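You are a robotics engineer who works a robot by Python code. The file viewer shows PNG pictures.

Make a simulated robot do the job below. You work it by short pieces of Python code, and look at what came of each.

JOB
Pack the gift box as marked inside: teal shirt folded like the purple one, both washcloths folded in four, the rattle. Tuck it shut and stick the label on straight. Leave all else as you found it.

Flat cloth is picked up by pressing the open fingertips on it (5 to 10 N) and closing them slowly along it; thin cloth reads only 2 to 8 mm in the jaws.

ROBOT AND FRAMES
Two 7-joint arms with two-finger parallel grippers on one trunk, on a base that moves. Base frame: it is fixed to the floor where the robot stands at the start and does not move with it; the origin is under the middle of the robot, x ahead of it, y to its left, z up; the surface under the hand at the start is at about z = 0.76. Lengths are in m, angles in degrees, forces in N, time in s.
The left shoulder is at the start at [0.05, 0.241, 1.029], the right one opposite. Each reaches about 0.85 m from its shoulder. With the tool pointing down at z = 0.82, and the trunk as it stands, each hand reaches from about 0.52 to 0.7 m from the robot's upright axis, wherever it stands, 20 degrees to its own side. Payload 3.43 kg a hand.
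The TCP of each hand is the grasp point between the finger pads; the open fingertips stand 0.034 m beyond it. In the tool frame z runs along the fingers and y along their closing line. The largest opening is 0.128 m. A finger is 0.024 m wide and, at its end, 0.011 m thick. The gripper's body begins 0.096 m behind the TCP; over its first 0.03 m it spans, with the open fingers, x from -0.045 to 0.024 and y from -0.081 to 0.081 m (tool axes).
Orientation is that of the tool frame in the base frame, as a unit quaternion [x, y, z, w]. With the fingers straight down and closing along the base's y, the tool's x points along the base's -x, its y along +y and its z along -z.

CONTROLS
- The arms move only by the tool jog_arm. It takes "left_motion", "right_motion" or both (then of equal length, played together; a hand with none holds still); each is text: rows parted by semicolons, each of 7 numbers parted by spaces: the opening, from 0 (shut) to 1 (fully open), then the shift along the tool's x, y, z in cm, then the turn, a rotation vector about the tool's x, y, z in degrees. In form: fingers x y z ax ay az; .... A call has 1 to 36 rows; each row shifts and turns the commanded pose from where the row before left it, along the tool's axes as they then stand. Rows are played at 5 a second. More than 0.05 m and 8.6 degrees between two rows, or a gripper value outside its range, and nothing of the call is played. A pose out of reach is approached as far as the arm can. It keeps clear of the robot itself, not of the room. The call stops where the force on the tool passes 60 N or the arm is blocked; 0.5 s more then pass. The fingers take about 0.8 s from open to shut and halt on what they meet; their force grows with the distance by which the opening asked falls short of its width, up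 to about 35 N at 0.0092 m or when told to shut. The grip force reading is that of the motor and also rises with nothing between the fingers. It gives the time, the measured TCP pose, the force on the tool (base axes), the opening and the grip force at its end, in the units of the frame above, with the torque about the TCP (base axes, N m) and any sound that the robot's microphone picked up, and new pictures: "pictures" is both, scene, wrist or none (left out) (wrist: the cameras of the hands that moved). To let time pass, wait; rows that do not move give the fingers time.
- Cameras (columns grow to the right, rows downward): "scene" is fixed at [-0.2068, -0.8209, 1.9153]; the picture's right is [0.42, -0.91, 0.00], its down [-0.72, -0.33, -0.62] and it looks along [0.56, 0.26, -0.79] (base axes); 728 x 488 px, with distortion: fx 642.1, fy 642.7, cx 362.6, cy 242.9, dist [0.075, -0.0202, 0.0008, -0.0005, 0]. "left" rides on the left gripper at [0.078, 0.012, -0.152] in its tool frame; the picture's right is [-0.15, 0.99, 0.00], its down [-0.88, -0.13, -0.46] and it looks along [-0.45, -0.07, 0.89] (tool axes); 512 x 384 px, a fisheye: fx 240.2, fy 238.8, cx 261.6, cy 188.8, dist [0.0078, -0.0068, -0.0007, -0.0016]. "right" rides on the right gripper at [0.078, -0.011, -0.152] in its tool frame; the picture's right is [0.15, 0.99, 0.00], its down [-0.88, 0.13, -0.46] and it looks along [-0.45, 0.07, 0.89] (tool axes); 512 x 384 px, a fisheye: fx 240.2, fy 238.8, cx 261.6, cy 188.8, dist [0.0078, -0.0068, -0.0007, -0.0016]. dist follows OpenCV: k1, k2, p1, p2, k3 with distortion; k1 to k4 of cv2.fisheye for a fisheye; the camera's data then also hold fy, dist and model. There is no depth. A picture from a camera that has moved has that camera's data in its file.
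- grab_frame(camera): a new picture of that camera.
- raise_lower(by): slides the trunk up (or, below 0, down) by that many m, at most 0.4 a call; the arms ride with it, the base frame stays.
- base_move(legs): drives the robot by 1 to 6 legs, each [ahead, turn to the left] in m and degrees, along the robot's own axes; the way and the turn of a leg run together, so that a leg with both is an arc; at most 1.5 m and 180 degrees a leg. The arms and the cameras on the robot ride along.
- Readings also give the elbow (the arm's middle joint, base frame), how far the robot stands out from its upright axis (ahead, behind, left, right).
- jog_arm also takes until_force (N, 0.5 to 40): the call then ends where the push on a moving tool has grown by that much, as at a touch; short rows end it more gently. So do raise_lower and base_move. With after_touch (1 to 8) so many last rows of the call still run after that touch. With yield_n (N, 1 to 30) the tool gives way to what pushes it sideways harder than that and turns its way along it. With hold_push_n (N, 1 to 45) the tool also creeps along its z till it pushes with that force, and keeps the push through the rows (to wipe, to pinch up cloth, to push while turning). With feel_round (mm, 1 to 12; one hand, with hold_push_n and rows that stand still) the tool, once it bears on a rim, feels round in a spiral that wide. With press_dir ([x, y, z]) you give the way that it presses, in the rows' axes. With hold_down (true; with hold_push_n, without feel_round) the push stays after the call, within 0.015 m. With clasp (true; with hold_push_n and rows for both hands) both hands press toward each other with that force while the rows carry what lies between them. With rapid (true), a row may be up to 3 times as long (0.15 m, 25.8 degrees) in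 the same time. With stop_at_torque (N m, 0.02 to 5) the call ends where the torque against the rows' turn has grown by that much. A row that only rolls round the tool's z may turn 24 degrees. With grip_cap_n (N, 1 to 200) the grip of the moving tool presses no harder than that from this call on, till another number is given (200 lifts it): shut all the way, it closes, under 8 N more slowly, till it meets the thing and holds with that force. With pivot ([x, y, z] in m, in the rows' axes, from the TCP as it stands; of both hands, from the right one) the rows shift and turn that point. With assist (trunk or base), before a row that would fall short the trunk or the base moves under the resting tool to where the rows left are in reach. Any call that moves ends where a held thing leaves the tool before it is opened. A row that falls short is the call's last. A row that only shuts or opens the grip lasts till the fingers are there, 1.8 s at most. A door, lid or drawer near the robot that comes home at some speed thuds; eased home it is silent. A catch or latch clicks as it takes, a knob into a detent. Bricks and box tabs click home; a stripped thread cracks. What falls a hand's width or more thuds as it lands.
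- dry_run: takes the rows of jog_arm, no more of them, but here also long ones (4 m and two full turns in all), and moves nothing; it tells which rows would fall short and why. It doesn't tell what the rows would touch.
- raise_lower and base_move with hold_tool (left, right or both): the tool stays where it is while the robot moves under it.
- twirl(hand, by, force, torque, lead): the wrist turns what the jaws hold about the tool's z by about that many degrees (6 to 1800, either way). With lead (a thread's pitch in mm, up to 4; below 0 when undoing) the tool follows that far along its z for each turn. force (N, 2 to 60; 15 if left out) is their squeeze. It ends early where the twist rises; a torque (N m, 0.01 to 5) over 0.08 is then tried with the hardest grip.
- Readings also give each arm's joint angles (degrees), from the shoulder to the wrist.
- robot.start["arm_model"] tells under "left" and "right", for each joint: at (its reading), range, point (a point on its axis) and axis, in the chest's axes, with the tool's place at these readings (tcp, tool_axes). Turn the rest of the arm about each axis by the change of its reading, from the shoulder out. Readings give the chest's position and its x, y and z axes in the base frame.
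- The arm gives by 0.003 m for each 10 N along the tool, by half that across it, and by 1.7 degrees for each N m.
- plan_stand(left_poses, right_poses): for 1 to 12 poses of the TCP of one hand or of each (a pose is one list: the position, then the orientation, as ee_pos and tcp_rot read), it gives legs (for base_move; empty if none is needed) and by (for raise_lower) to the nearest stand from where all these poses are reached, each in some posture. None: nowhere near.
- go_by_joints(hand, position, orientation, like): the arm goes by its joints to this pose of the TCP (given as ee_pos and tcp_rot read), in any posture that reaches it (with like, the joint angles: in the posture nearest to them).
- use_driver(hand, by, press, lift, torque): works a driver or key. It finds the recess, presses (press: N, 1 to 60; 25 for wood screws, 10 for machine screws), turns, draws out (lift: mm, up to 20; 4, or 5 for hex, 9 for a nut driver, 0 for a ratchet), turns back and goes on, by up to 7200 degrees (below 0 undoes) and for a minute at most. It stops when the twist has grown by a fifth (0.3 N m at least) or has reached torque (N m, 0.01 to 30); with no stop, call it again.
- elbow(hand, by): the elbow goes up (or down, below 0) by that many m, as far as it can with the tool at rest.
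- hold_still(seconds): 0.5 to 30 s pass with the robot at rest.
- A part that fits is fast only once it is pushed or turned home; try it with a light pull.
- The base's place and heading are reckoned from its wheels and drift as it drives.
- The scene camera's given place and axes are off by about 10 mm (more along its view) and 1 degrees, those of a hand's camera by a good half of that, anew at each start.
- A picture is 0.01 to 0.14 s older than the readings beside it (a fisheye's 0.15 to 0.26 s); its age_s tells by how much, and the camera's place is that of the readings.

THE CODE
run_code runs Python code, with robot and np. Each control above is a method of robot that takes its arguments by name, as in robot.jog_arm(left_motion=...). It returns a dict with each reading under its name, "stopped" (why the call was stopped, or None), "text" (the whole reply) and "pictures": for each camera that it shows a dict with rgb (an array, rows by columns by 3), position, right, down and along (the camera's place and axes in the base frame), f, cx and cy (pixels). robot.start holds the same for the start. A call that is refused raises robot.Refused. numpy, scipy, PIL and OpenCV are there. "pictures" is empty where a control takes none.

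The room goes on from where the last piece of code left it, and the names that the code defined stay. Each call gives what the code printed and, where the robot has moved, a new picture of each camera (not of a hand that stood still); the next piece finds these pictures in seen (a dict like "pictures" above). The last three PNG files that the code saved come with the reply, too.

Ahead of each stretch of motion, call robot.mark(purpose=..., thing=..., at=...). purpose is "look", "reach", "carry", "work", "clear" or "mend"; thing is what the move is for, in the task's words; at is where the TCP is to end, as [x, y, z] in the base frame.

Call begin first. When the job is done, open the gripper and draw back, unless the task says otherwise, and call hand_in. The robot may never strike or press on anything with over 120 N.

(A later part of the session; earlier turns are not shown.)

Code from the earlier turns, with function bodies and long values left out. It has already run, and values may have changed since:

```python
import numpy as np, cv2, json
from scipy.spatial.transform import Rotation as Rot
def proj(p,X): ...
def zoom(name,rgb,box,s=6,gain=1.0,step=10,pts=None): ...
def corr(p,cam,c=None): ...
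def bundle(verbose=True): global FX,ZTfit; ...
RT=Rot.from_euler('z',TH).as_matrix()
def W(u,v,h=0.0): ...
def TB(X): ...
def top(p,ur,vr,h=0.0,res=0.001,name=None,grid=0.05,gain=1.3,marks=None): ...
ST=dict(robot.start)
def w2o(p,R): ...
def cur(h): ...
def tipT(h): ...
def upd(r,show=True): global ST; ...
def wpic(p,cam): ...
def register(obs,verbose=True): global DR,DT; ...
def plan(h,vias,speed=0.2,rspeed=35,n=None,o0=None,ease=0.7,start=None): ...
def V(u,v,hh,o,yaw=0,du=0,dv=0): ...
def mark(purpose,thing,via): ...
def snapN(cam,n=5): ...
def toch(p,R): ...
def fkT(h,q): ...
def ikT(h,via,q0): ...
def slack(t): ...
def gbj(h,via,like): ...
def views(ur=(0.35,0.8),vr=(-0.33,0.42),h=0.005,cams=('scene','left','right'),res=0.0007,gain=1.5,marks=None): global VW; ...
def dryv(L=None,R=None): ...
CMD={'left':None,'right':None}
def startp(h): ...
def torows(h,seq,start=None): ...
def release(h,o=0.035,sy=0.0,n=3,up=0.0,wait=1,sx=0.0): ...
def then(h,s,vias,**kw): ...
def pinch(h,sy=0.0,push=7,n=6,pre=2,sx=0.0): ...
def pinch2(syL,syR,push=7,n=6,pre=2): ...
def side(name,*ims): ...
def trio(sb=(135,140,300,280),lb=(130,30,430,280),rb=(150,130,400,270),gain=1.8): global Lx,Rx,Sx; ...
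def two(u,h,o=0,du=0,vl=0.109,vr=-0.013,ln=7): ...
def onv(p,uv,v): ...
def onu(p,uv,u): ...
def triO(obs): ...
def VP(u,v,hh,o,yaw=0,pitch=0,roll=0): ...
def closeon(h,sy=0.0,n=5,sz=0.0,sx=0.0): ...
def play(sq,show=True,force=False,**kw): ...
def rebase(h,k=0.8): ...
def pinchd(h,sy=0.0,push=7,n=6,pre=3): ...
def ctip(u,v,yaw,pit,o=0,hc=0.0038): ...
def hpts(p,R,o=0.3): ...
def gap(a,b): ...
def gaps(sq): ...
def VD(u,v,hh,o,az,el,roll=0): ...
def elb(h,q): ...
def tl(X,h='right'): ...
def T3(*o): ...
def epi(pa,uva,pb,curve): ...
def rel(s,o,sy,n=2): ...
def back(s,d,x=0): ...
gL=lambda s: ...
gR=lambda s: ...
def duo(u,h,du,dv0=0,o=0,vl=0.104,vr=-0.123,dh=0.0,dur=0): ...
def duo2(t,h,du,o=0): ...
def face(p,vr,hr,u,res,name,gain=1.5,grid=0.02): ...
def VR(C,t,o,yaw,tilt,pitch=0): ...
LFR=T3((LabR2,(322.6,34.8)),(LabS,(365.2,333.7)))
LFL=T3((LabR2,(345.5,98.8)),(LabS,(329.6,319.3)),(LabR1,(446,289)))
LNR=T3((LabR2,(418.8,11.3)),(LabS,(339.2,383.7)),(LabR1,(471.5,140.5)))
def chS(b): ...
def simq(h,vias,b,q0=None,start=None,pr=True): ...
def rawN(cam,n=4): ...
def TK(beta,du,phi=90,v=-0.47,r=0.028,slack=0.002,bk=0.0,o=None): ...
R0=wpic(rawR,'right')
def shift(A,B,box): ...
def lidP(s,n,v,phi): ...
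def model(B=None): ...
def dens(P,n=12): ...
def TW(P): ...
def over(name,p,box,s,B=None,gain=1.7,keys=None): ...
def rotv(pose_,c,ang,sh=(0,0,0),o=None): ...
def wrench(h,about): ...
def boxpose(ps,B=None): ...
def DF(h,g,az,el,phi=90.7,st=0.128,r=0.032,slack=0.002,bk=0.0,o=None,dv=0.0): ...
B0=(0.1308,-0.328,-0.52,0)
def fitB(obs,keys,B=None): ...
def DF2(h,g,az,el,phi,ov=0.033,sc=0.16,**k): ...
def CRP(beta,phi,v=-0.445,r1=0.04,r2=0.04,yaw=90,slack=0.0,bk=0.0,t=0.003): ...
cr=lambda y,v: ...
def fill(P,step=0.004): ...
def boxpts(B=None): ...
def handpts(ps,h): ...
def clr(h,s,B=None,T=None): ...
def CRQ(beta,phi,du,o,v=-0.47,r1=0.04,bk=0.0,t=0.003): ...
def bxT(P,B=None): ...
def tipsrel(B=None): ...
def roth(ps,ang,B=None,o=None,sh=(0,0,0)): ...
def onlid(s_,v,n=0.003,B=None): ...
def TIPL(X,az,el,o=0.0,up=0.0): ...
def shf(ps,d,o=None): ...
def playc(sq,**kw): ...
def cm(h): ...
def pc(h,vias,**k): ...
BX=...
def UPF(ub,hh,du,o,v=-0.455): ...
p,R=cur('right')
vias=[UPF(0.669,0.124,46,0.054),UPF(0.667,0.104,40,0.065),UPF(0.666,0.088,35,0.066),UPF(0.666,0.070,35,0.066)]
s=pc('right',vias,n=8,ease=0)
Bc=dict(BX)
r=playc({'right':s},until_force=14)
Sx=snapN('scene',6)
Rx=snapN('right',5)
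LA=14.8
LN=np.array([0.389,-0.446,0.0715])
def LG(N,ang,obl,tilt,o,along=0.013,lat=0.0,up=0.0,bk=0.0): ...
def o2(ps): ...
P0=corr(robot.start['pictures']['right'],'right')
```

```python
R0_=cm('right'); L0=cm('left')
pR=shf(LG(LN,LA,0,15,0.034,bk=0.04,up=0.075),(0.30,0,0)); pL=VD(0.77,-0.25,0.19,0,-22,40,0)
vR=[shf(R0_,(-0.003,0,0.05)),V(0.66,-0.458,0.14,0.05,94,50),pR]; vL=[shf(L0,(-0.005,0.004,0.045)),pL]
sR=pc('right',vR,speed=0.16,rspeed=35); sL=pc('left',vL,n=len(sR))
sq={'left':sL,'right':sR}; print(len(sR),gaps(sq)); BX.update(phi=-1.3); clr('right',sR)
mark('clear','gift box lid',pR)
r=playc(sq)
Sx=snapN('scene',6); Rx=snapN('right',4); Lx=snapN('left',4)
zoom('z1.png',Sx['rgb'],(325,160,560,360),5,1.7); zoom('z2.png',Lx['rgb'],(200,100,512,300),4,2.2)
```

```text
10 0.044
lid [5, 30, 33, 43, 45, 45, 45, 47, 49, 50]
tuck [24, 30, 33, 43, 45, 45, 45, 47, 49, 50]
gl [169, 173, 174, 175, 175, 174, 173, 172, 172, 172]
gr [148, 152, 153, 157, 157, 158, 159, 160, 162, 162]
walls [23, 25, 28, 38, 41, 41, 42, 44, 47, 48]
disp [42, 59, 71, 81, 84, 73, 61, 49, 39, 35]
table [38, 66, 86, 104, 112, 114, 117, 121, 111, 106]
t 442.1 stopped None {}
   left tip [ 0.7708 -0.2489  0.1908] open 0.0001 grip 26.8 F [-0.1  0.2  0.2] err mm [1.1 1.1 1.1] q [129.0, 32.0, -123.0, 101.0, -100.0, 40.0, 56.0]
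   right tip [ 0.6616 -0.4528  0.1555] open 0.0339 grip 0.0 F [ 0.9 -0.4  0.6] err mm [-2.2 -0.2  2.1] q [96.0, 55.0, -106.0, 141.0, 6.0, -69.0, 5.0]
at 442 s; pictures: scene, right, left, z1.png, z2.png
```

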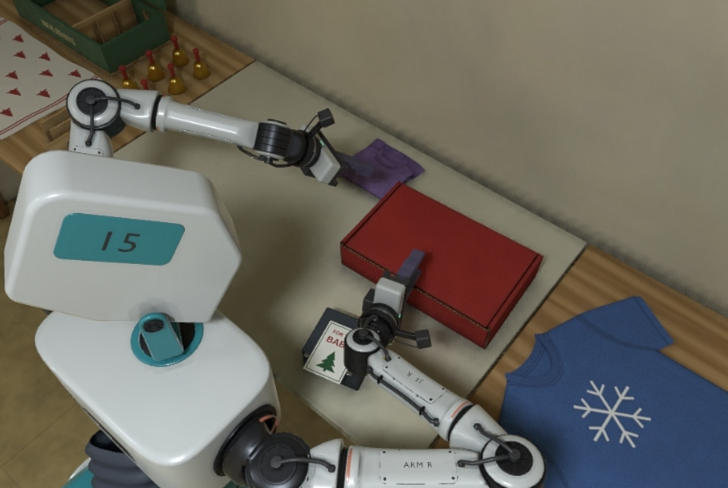

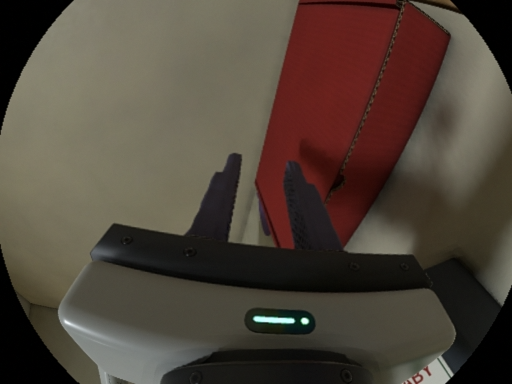

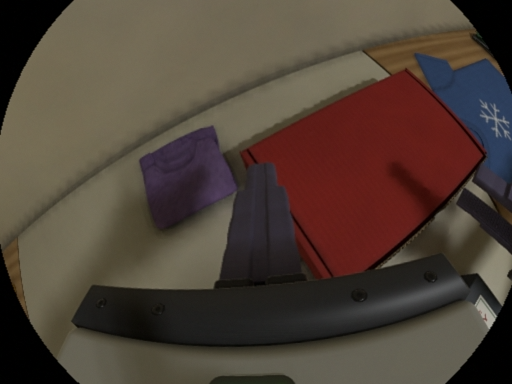

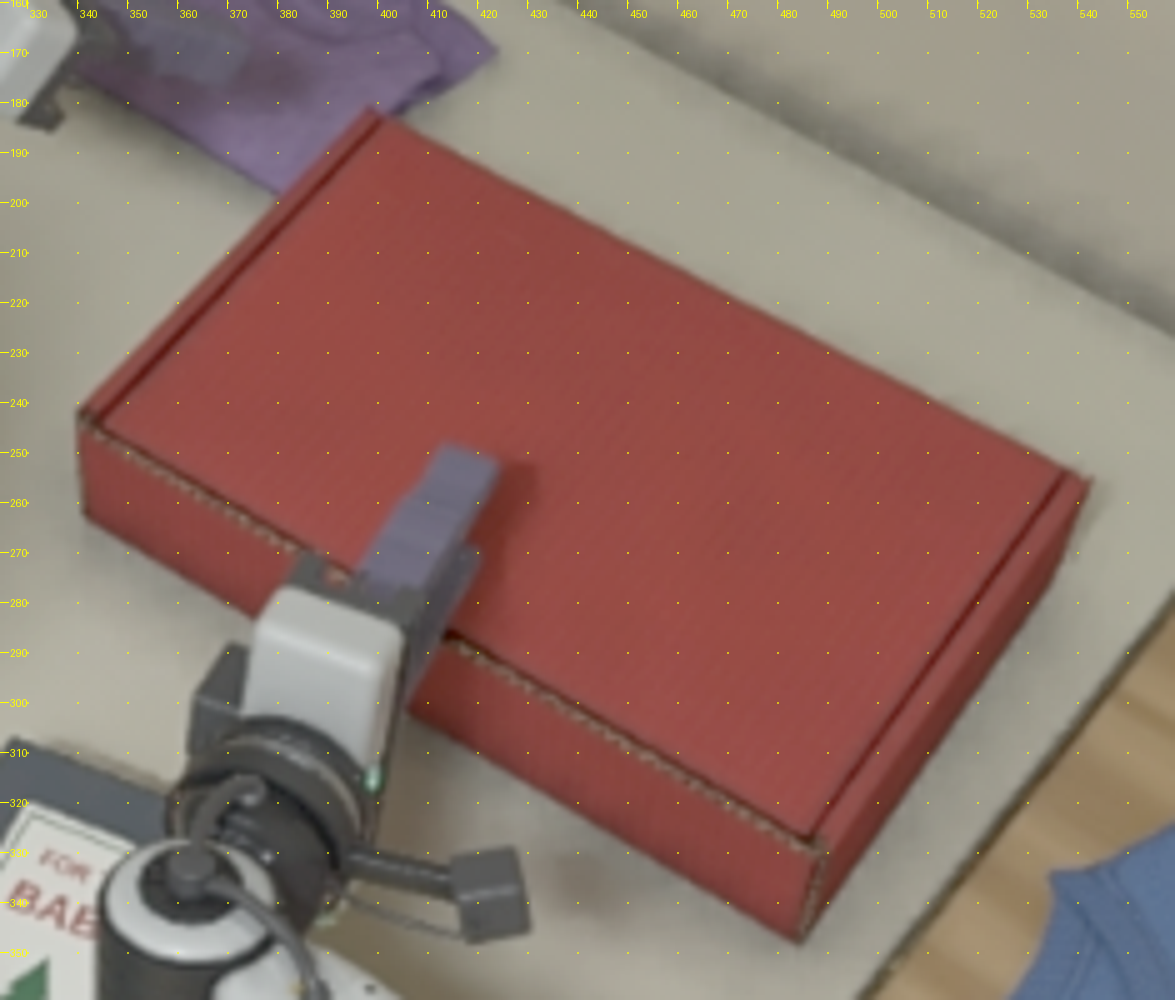

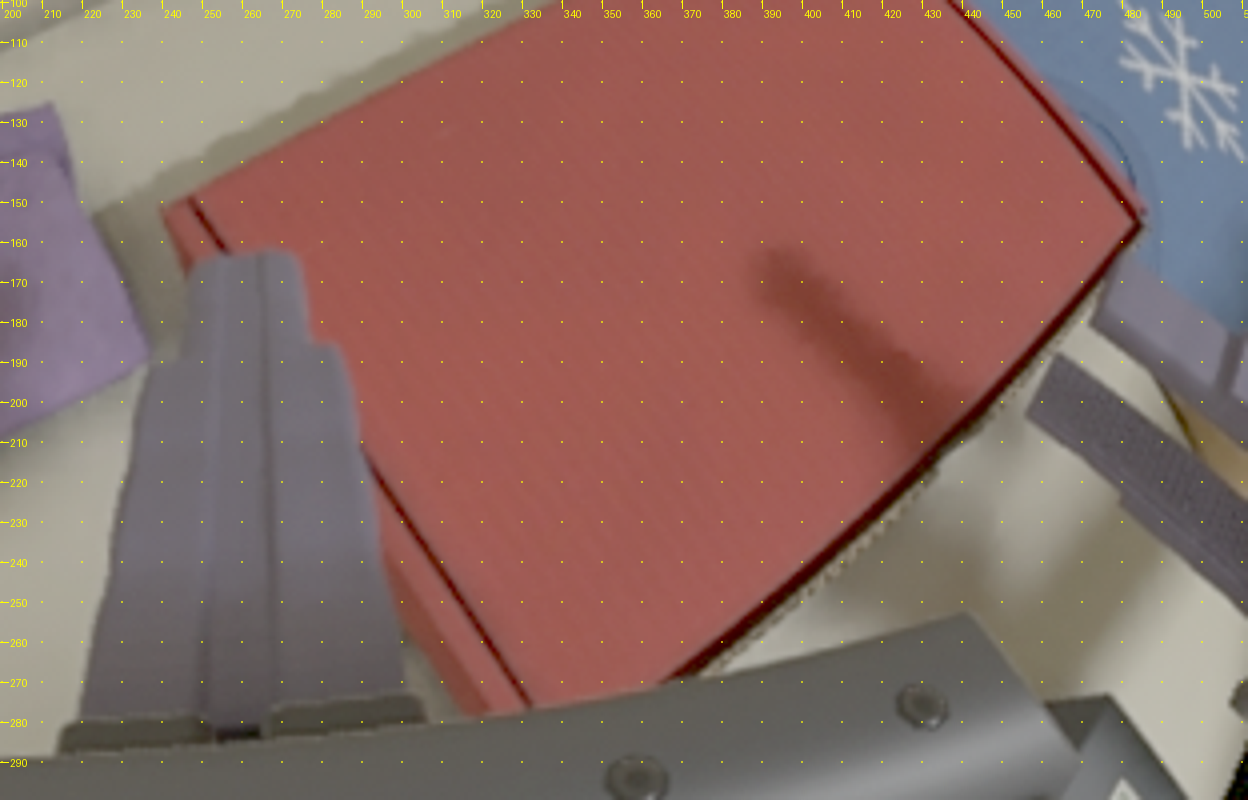

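```python
SHUT=Sx; SHUTL=Lx; SHUTR=Rx
a=T3((Sx,(397.8,180.5)),(Lx,(239.5,151.5))); b=T3((Sx,(543,255)),(Lx,(406,68.7))); c=T3((Sx,(489.3,330.5)),(Lx,(486.5,153))); d=T3((Sx,(484.5,348.3)),(Rx,(451,35)))
BX=fitB([(Sx,'rim',0,(397.8,180.5)),(Sx,'rim',1,(340,241)),(Sx,'rim',2,(489.3,330.5)),(Sx,'rim',3,(543,255)),(Sx,'base',1,(341.3,262.5)),(Sx,'base',2,(484.5,348.3))],['x','y','th'])
mark('reach','label',LG(LN,LA,0,0,0.03))
r=upd(robot.base_move(legs=[[-0.30,0]])); CMD['left']=CMD['right']=None
rawR=rawN('right'); rawL=rawN('left'); Sx=snapN('scene',5)
Rx=wpic(rawR,'right'); Lx=wpic(rawL,'left')
LNL=np.array([0.3803,-0.4092,0.0713]); LFR2=np.r_[LFR[:2],0.072]
pts=[TW(p)[0] for p in(LFL,LFR2,LNR,LNL)]+list(TW(model()['rim']))+list(TW(model()['base'][1:3]))
zoom('z1.png',rawR['rgb'],(200,30,420,260),5,1.7,pts=[proj(Rx,p)[0] for p in pts])
zoom('z2.png',rawL['rgb'],(200,40,512,290),4,1.9,pts=[proj(Lx,p)[0] for p in pts])
```

```text
[ 0.869  -0.255   0.0831] [0.5 0.9]
[ 0.8906 -0.6221  0.0801] [0.3 0.3]
[ 0.6656 -0.6346  0.0798] [0.7 0.8]
[ 0.6731 -0.632  -0.0017] [0.8 1.4]
{'x': 0.0229, 'y': -0.0003, 'th': 3.1213} [ 1.   0.1 -0.1  0.5  0.4 -1.2 -0.4 -0.1 -0.4  0.3 -0.5  0.6]
t 444.4 stopped None
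  left tip [ 0.4723 -0.2491  0.1894] open 0.0001 grip 27.3 F [0.1, 0.2, -0.6] q [128.8, 32.3, -122.8, 100.8, -100.1, 39.6, 56.7]
  right tip [ 0.3647 -0.4511  0.1553] open 0.0339 grip 0.0 F [-0.5, 0.2, 0.0] q [95.6, 54.8, -106.2, 141.2, 5.5, -69.3, 4.6]
at 444 s; pictures: scene, right, left, z1.png, z2.png
```

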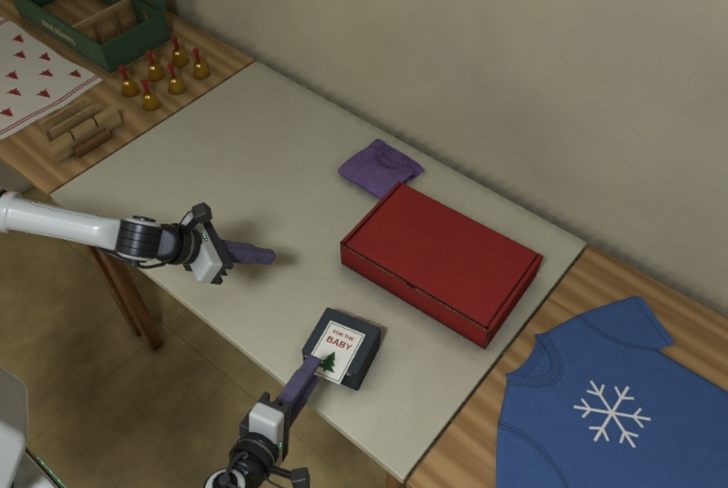

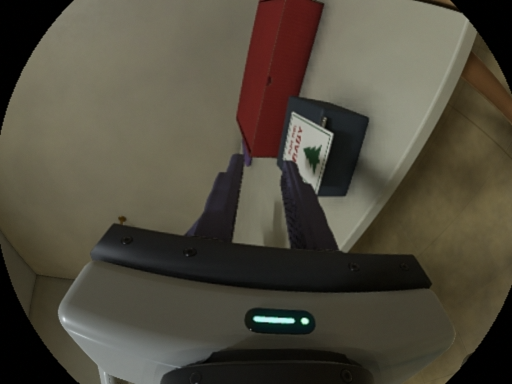

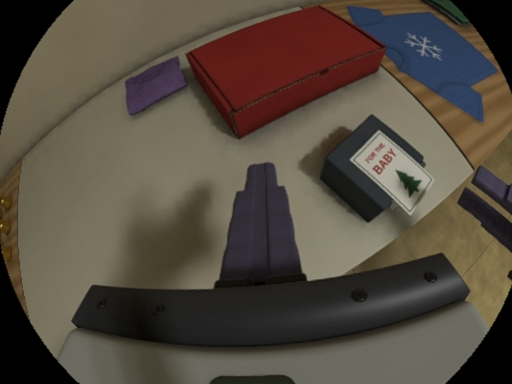

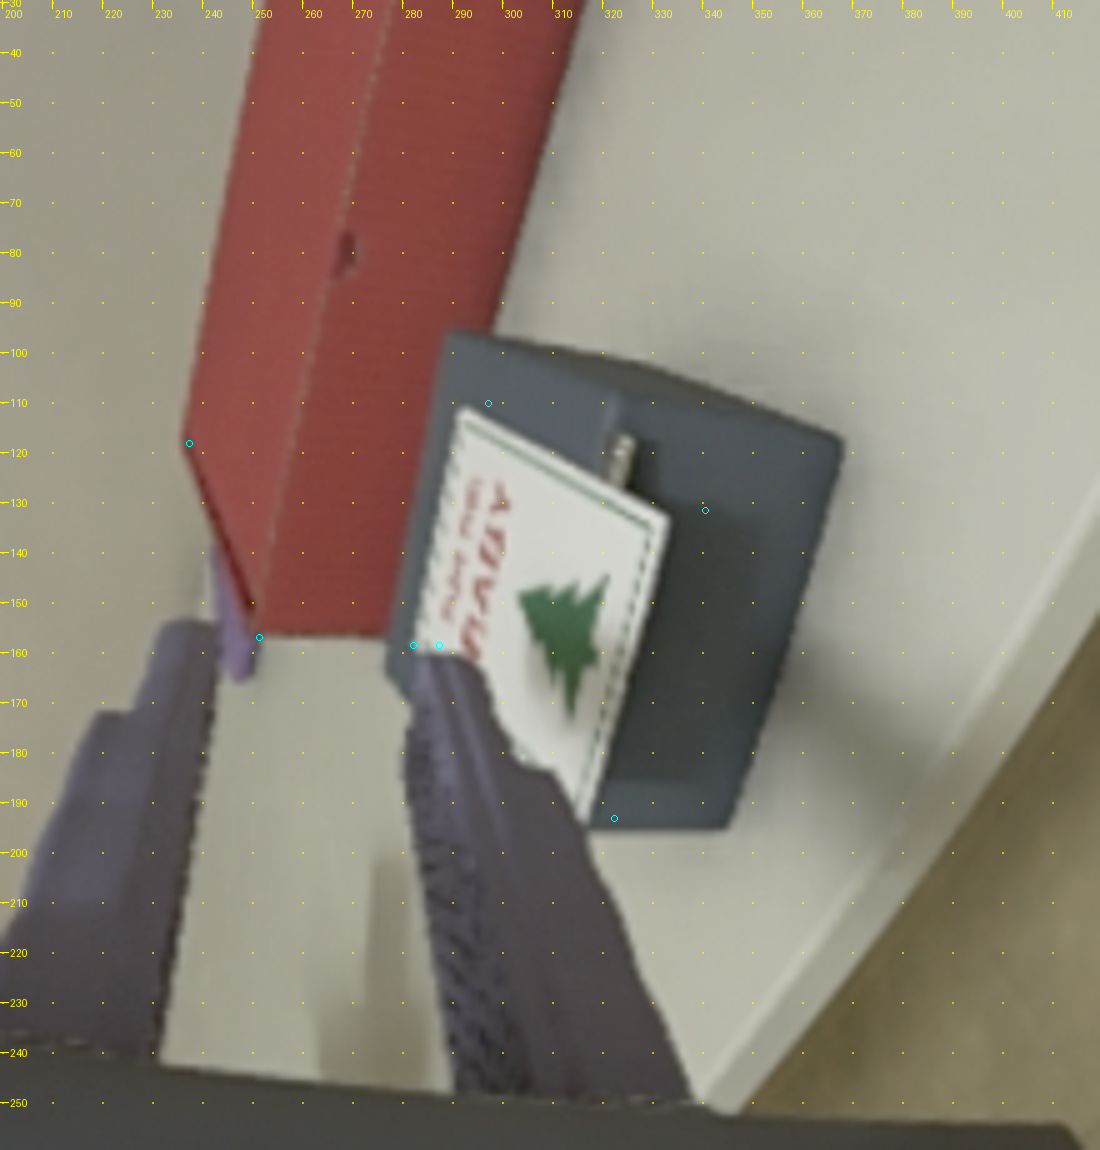

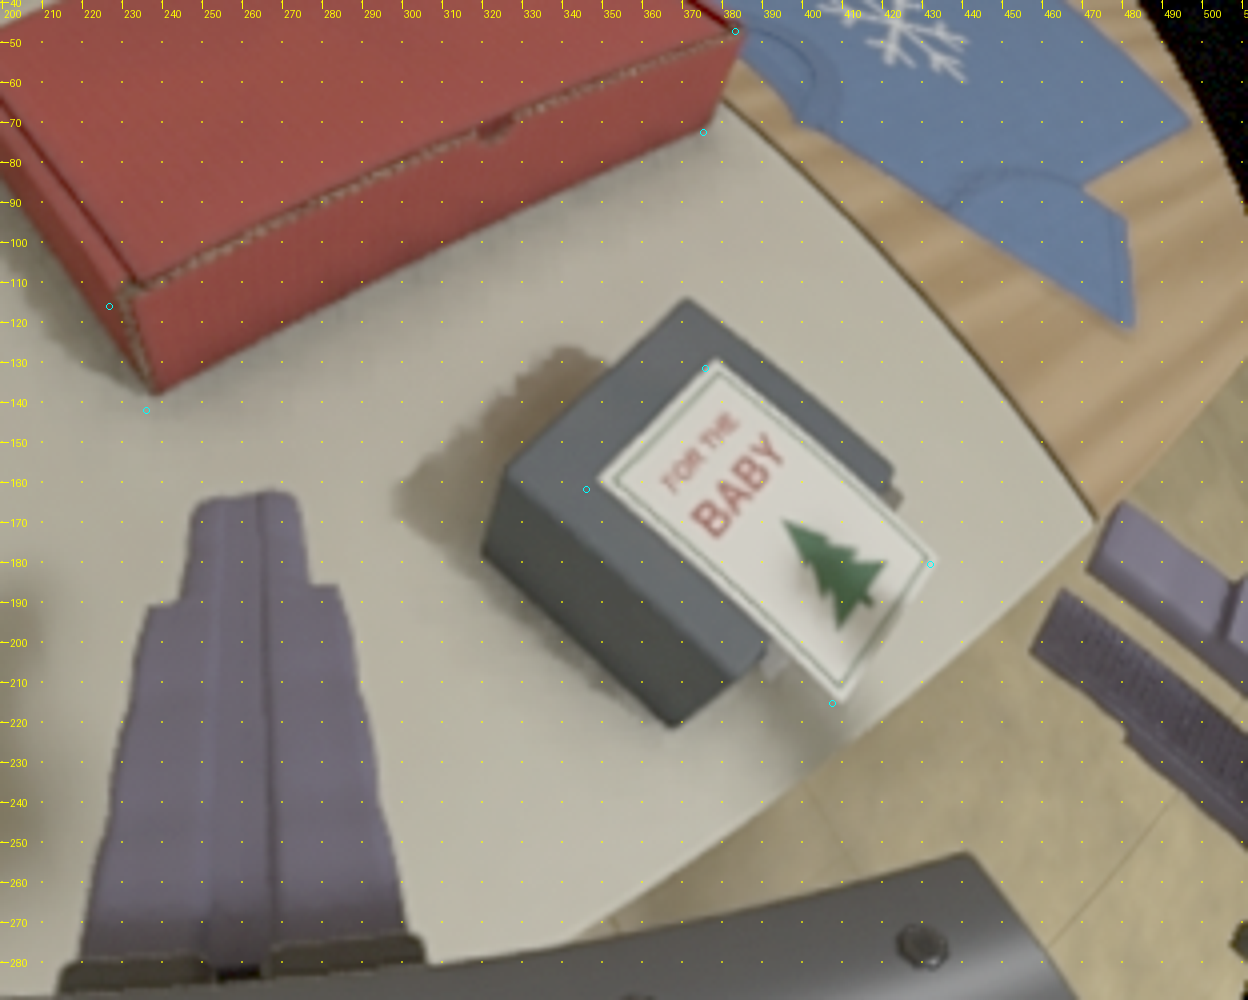

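```python
M=model(); rim=TW(M['rim']); bas=TW(M['base'])
zoom('z3.png',Sx['rgb'],(295,300,390,395),10,1.6,step=5)
register([(rawL,'left',rim[1],(228.3,112)),(rawL,'left',bas[1],(238,138.5)),(rawL,'left',rim[2],(386,47)),(rawL,'left',bas[2],(377.5,70.3)),(rawL,'left',FX['tabR'],(473.3,170)),(rawR,'right',rim[1],(250.5,156.5)),(rawR,'right',rim[0],(235.7,118)),(rawR,'right',FX['tabR'],(468,19))])
Rx=wpic(rawR,'right'); Lx=wpic(rawL,'left')
for nm,s_,l_,r_ in(('FR',(365.2,333.7),(378.5,129),(291.5,110.5)),('NR',(339.2,383.7),(434,179),(333.7,132.7)),('NL',(303.5,368.5),(409.7,215),(316.7,194.7))):
    print(nm); T3((Sx,s_),(Lx,l_)); T3((Sx,s_),(Rx,r_)); T3((Lx,l_),(Rx,r_))
print(tipT('right'))
```

```text
shift mm [ 5.2 -5.3] deg 1.31 res [-1.6  0.8 -2.1  0.6 -2.  -0.1 -1.5  1.9 -1.6  0.7  0.5 -2.   1.7 -2.4
  3.1 -2.2]
FR
[ 0.5048 -0.4541  0.0802] [0.3 0.4]
[ 0.5049 -0.4529  0.0809] [0.7 0.9]
[ 0.5032 -0.4523  0.0819] [0.1 0.1]
NR
[ 0.3951 -0.4828  0.0785] [0.1 0.2]
[ 0.395  -0.4822  0.0789] [0.4 0.7]
[ 0.3947 -0.4817  0.0793] [0.1 0.2]
NL
[ 0.376  -0.4108  0.0772] [0.4 0.6]
[ 0.3753 -0.4111  0.0795] [0.6 1. ]
[ 0.3754 -0.4094  0.0789] [0. 0.]
[ 0.3612803  -0.45308058  0.1553379 ]
at 444 s; pictures: z3.png
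```

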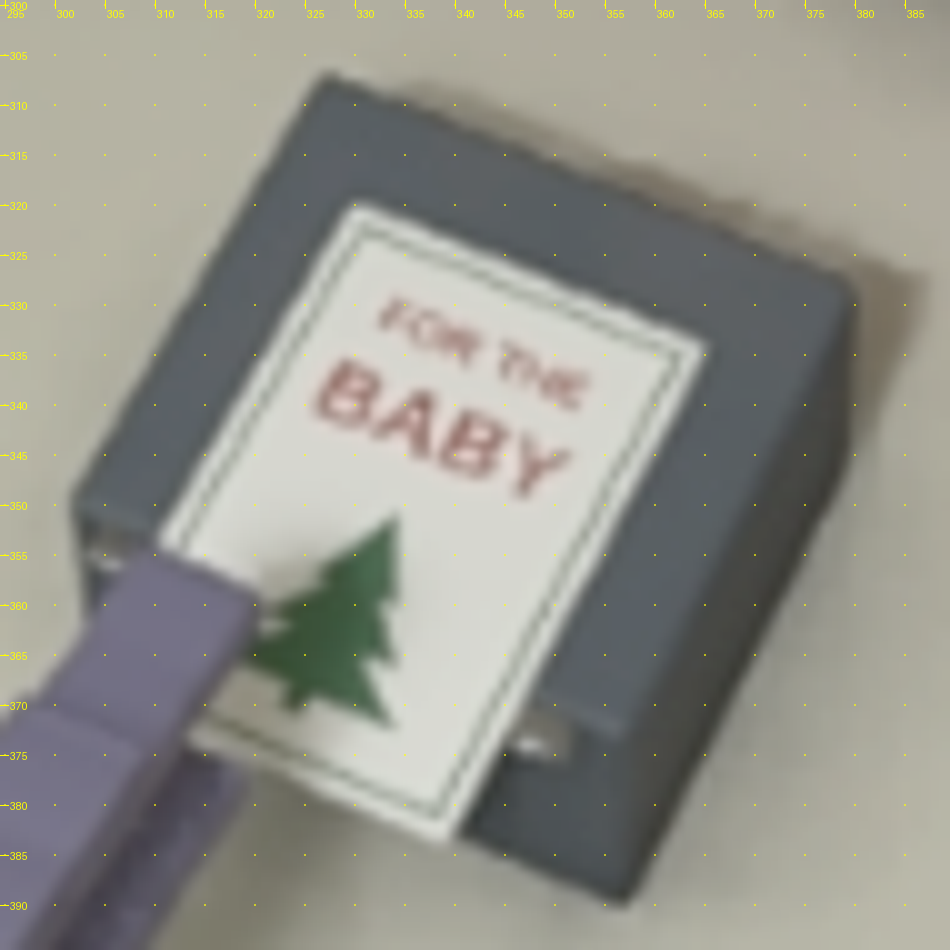

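```python
pb=T3((Sx,(350.8,375.3)),(Rx,(324.5,116.5)),(Lx,(425,164)))
LN=np.array([0.3852,-0.4462,0.0788]); LA=14.9
print('bar at',(pb[:2]-LN[:2])@[np.cos(np.radians(LA)),np.sin(np.radians(LA))])
s=plan('right',[LG(LN,LA,0,4,0.026,along=-0.02,up=0.012),LG(LN,LA,0,1,0.024,along=-0.008)],speed=0.12)
mark('reach','label',LG(LN,LA,0,0,0.0,along=0.018))
r=play({'right':s})
Sx=snapN('scene',4); Rx=snapN('right',4); Lx=snapN('left',4)
e_=np.array([np.cos(np.radians(LA)),np.sin(np.radians(LA)),0]); n_=np.array([-e_[1],e_[0],0])
cs=[LN+0.038*n_,LN-0.038*n_,LN-0.038*n_+0.114*e_+[0,0,0.0015],LN+0.038*n_+0.114*e_+[0,0,0.0015]]
zoom('z1.png',Rx['rgb'],(200,60,360,240),6,1.7,pts=proj(Rx,TW(np.array(cs))))
zoom('z2.png',Lx['rgb'],(330,110,512,290),6,1.9,pts=proj(Lx,TW(np.array(cs))))
```

```text
[ 0.4216 -0.4869  0.0783] [0.8 1.1 0.6]
bar at 0.02474170226890536
t 446.5 stopped None {}
   right tip [ 0.3765 -0.4493  0.0789] open 0.0237 F [ 0.2 -0.7  0.3] err mm [-1. -1. -0.] deg 0.26 rows 6 q [75.0, 48.0, -115.0, 128.0, -37.0, -74.0, 21.0]
at 447 s; pictures: scene, right, z1.png, z2.png
```

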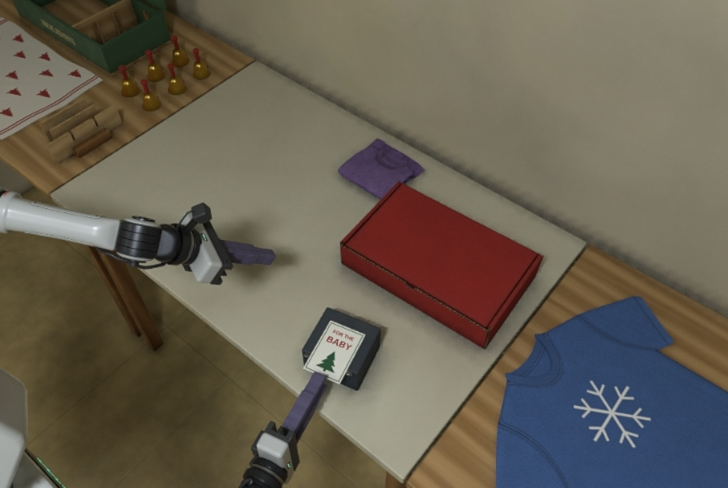

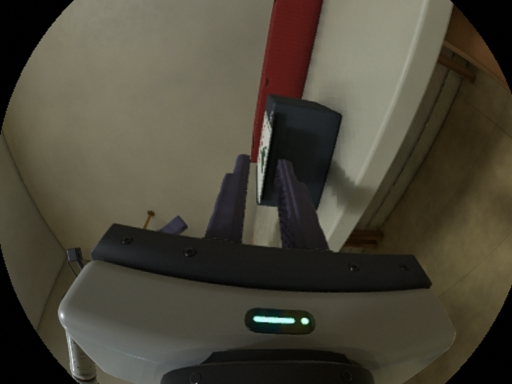

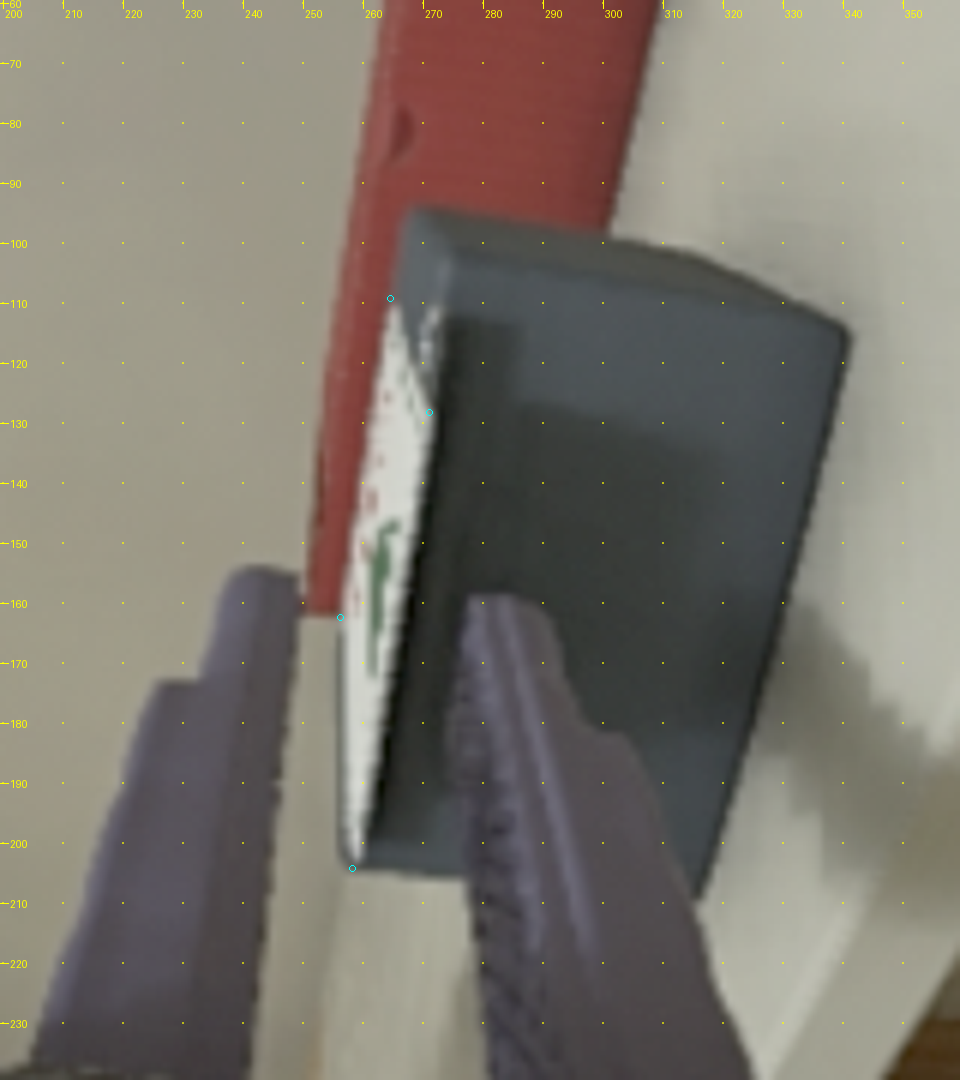

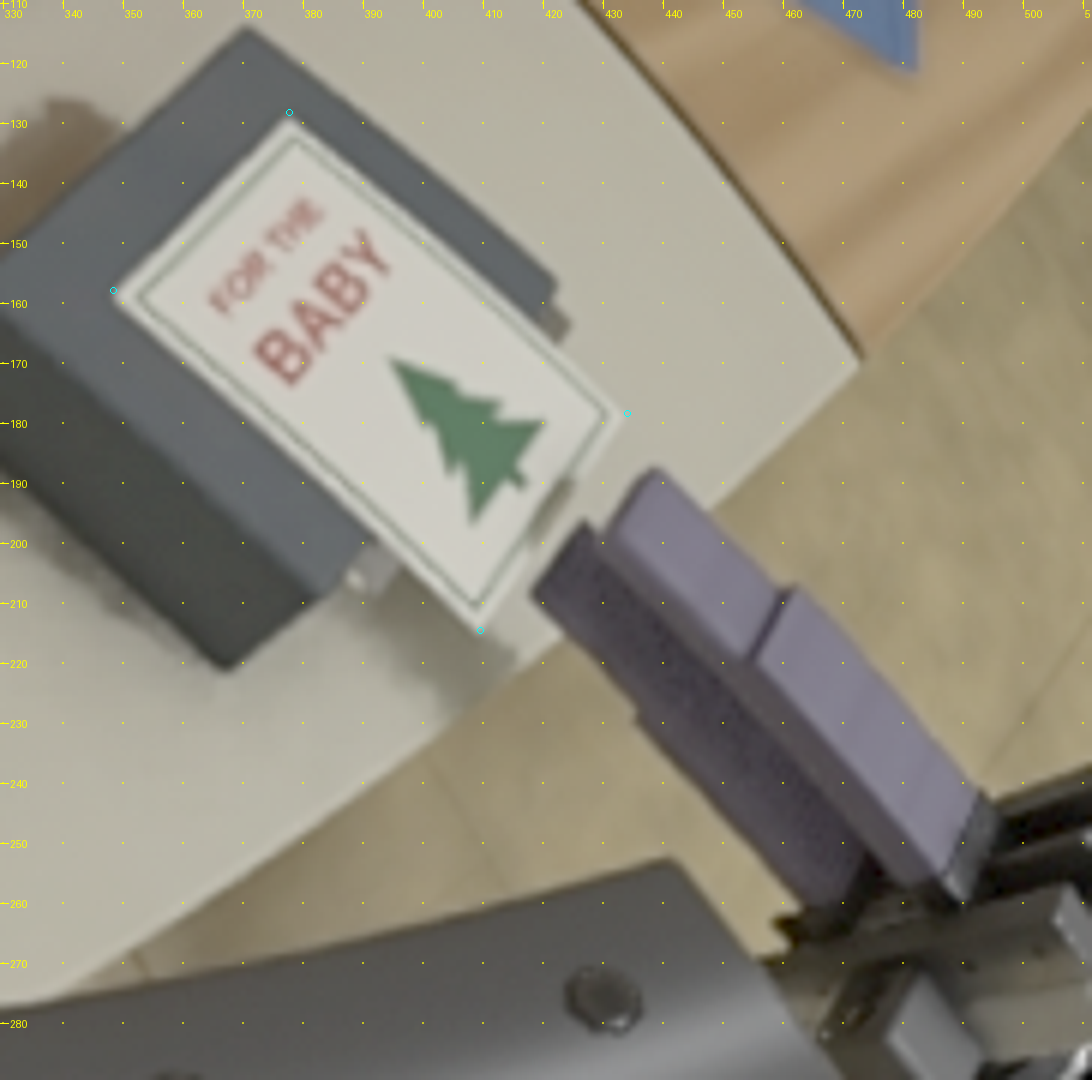

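```python
g=LG(LN,LA,0,0,0.0,along=0.018,up=-0.0008)
s=plan('right',[LG(LN,LA,0,0,0.016,along=0.018,up=-0.0008)],n=3,ease=0.4)
s=then('right',s,[g],n=2,ease=0); s+=[s[-1]]*3
r=play({'right':s},grip_cap_n=25); print(ST['right_grasp_force'])
def peel(th,slack=0.0):
    "near end lifted about the far edge by th deg"
    T=np.radians(th); Fp=LN+0.114*e_; N=Fp-(0.114-slack)*(np.cos(T)*e_-np.array([0,0,np.sin(T)]))
    return LG(N,LA,0,th,0.0,along=0.018,up=-0.0008)
mark('work','label (peel)',peel(25))
s=plan('right',[peel(4,0.0005),peel(8,0.001),peel(12,0.002)],n=4,ease=0.3); s+=[s[-1]]*2
r=play({'right':s},until_force=5)
Sx=snapN('scene',4); Rx=snapN('right',4); Lx=snapN('left',4)
zoom('z1.png',Rx['rgb'],(200,60,360,240),6,1.7); zoom('z2.png',Lx['rgb'],(310,100,512,290),5,1.9); zoom('z3.png',Sx['rgb'],(280,290,400,420),7,1.6)
```

```text
t 453.6 stopped None {'left_mean force': [-0.07, 0.01, 0.07], 'right_mean force': [-0.09, -0.37, 0.02]}
   right tip [ 0.4028 -0.4418  0.0787] open 0.0002 F [0.6 0.4 0. ] err mm [ 0.2 -0.2  0.7] deg 0.08 rows 8 q [74.0, 46.0, -113.0, 122.0, -37.0, -71.0, 23.0]
5.6
t 455.3 stopped None {'left_mean force': [-0.01, -0.02, 0.41], 'right_mean force': [-0.02, 0.26, 0.18]}
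   right tip [ 0.407  -0.4413  0.0977] open 0.0002 F [-0.   0.4 -0.2] err mm [ 0.5 -0.7  0.2] deg 0.23 rows 6 q [86.0, 48.0, -110.0, 128.0, -10.0, -66.0, 12.0]
at 455 s; pictures: scene, right, z1.png, z2.png, z3.png
```

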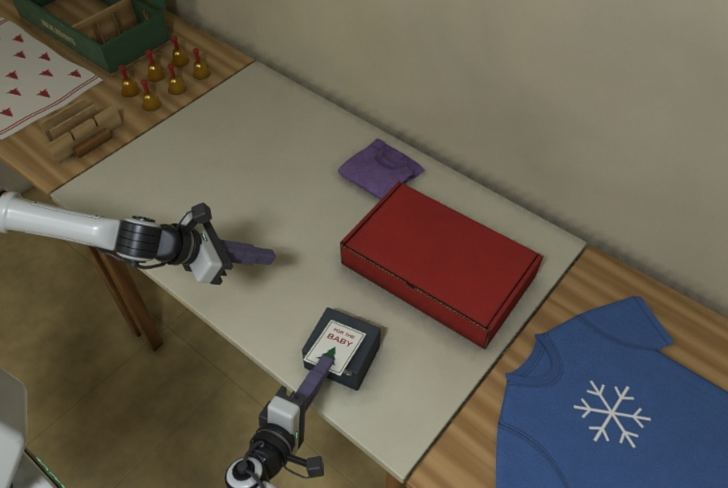

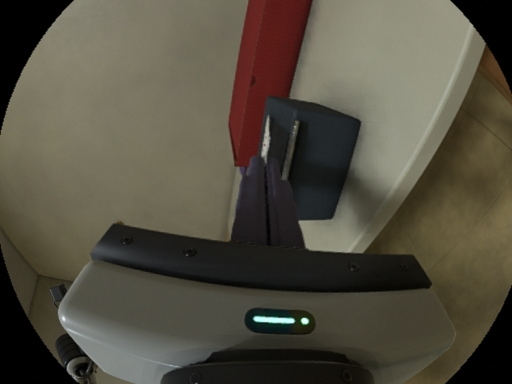

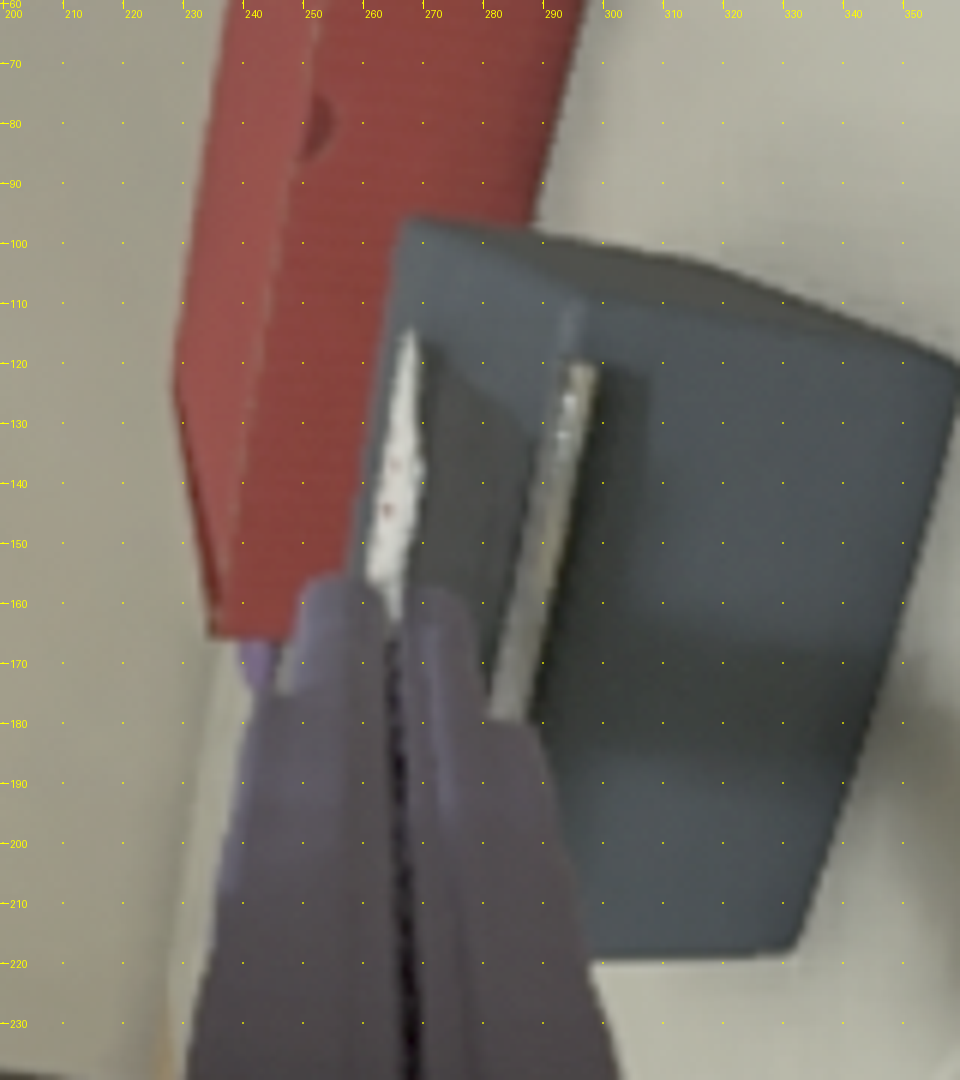

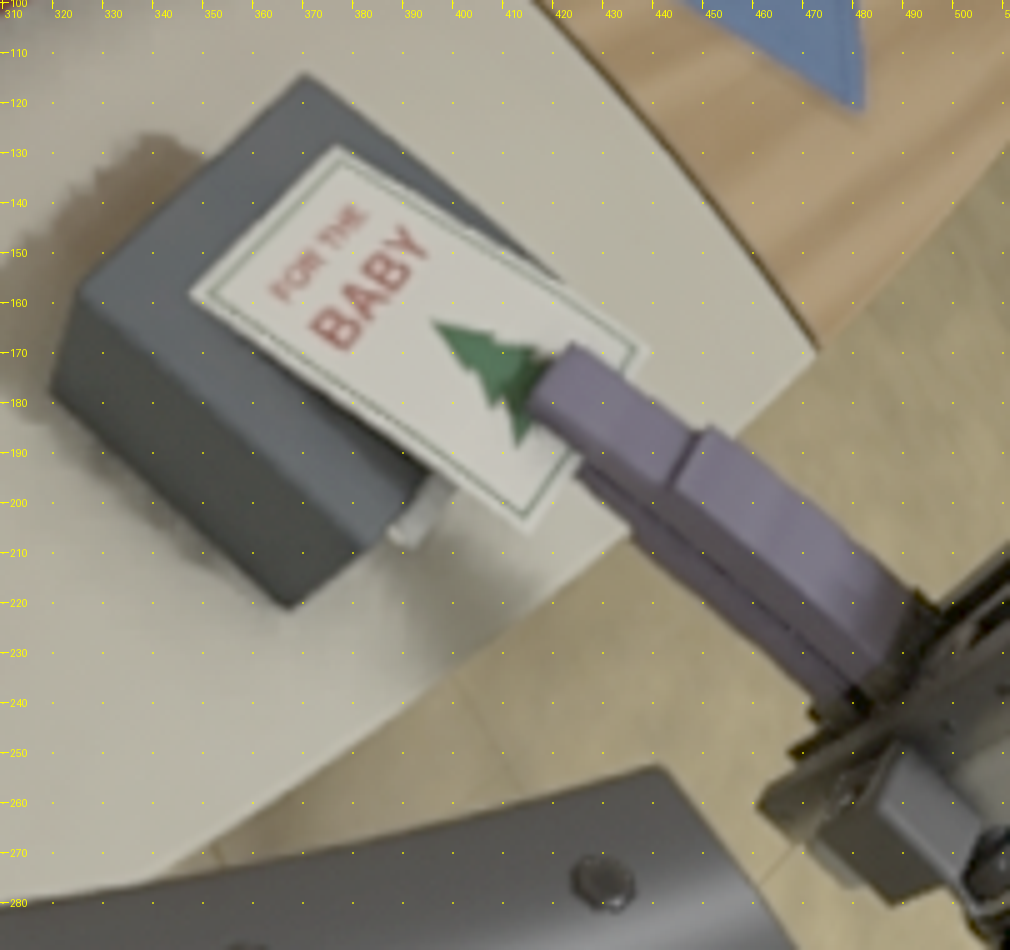

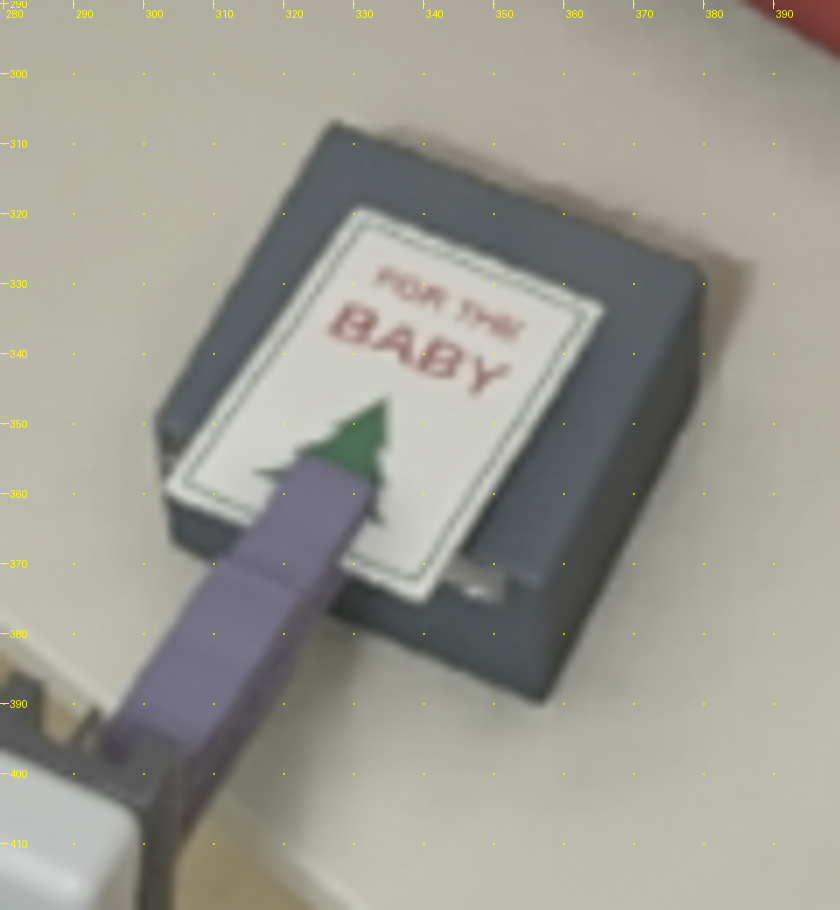

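```python
carry=LG((0.413,-0.447,0.165),3.1,0,10,0.0,along=0.018)
s=plan('right',[shf(peel(12,0.002),(0.001,0,0.028)),carry],speed=0.1)
mark('carry','label',LG((0.715,-0.447,0.10),3.1,0,10,0.0,along=0.018))
r=play({'right':s})
Sx=snapN('scene',5); Rx=snapN('right',4); Lx=snapN('left',5)
hp=handpts((*cur('right'),0),'right')
zoom('z1.png',Rx['rgb'],(200,60,360,240),5,1.7); zoom('z2.png',Lx['rgb'],(310,60,512,290),5,1.9); zoom('z3.png',Sx['rgb'],(220,280,400,470),6,1.6,pts=proj(Sx,hp[324:324+99]))
```

```text
t 456.7 stopped None {}
   right tip [ 0.4296 -0.4467  0.1618] open 0.0002 F [ 0.2 -0.1 -0.7] err mm [-1.1 -0.7 -0.2] deg 0.23 rows 5 q [91.0, 39.0, -103.0, 126.0, 2.0, -83.0, 10.0]
at 457 s; pictures: scene, right, z1.png, z2.png, z3.png
```

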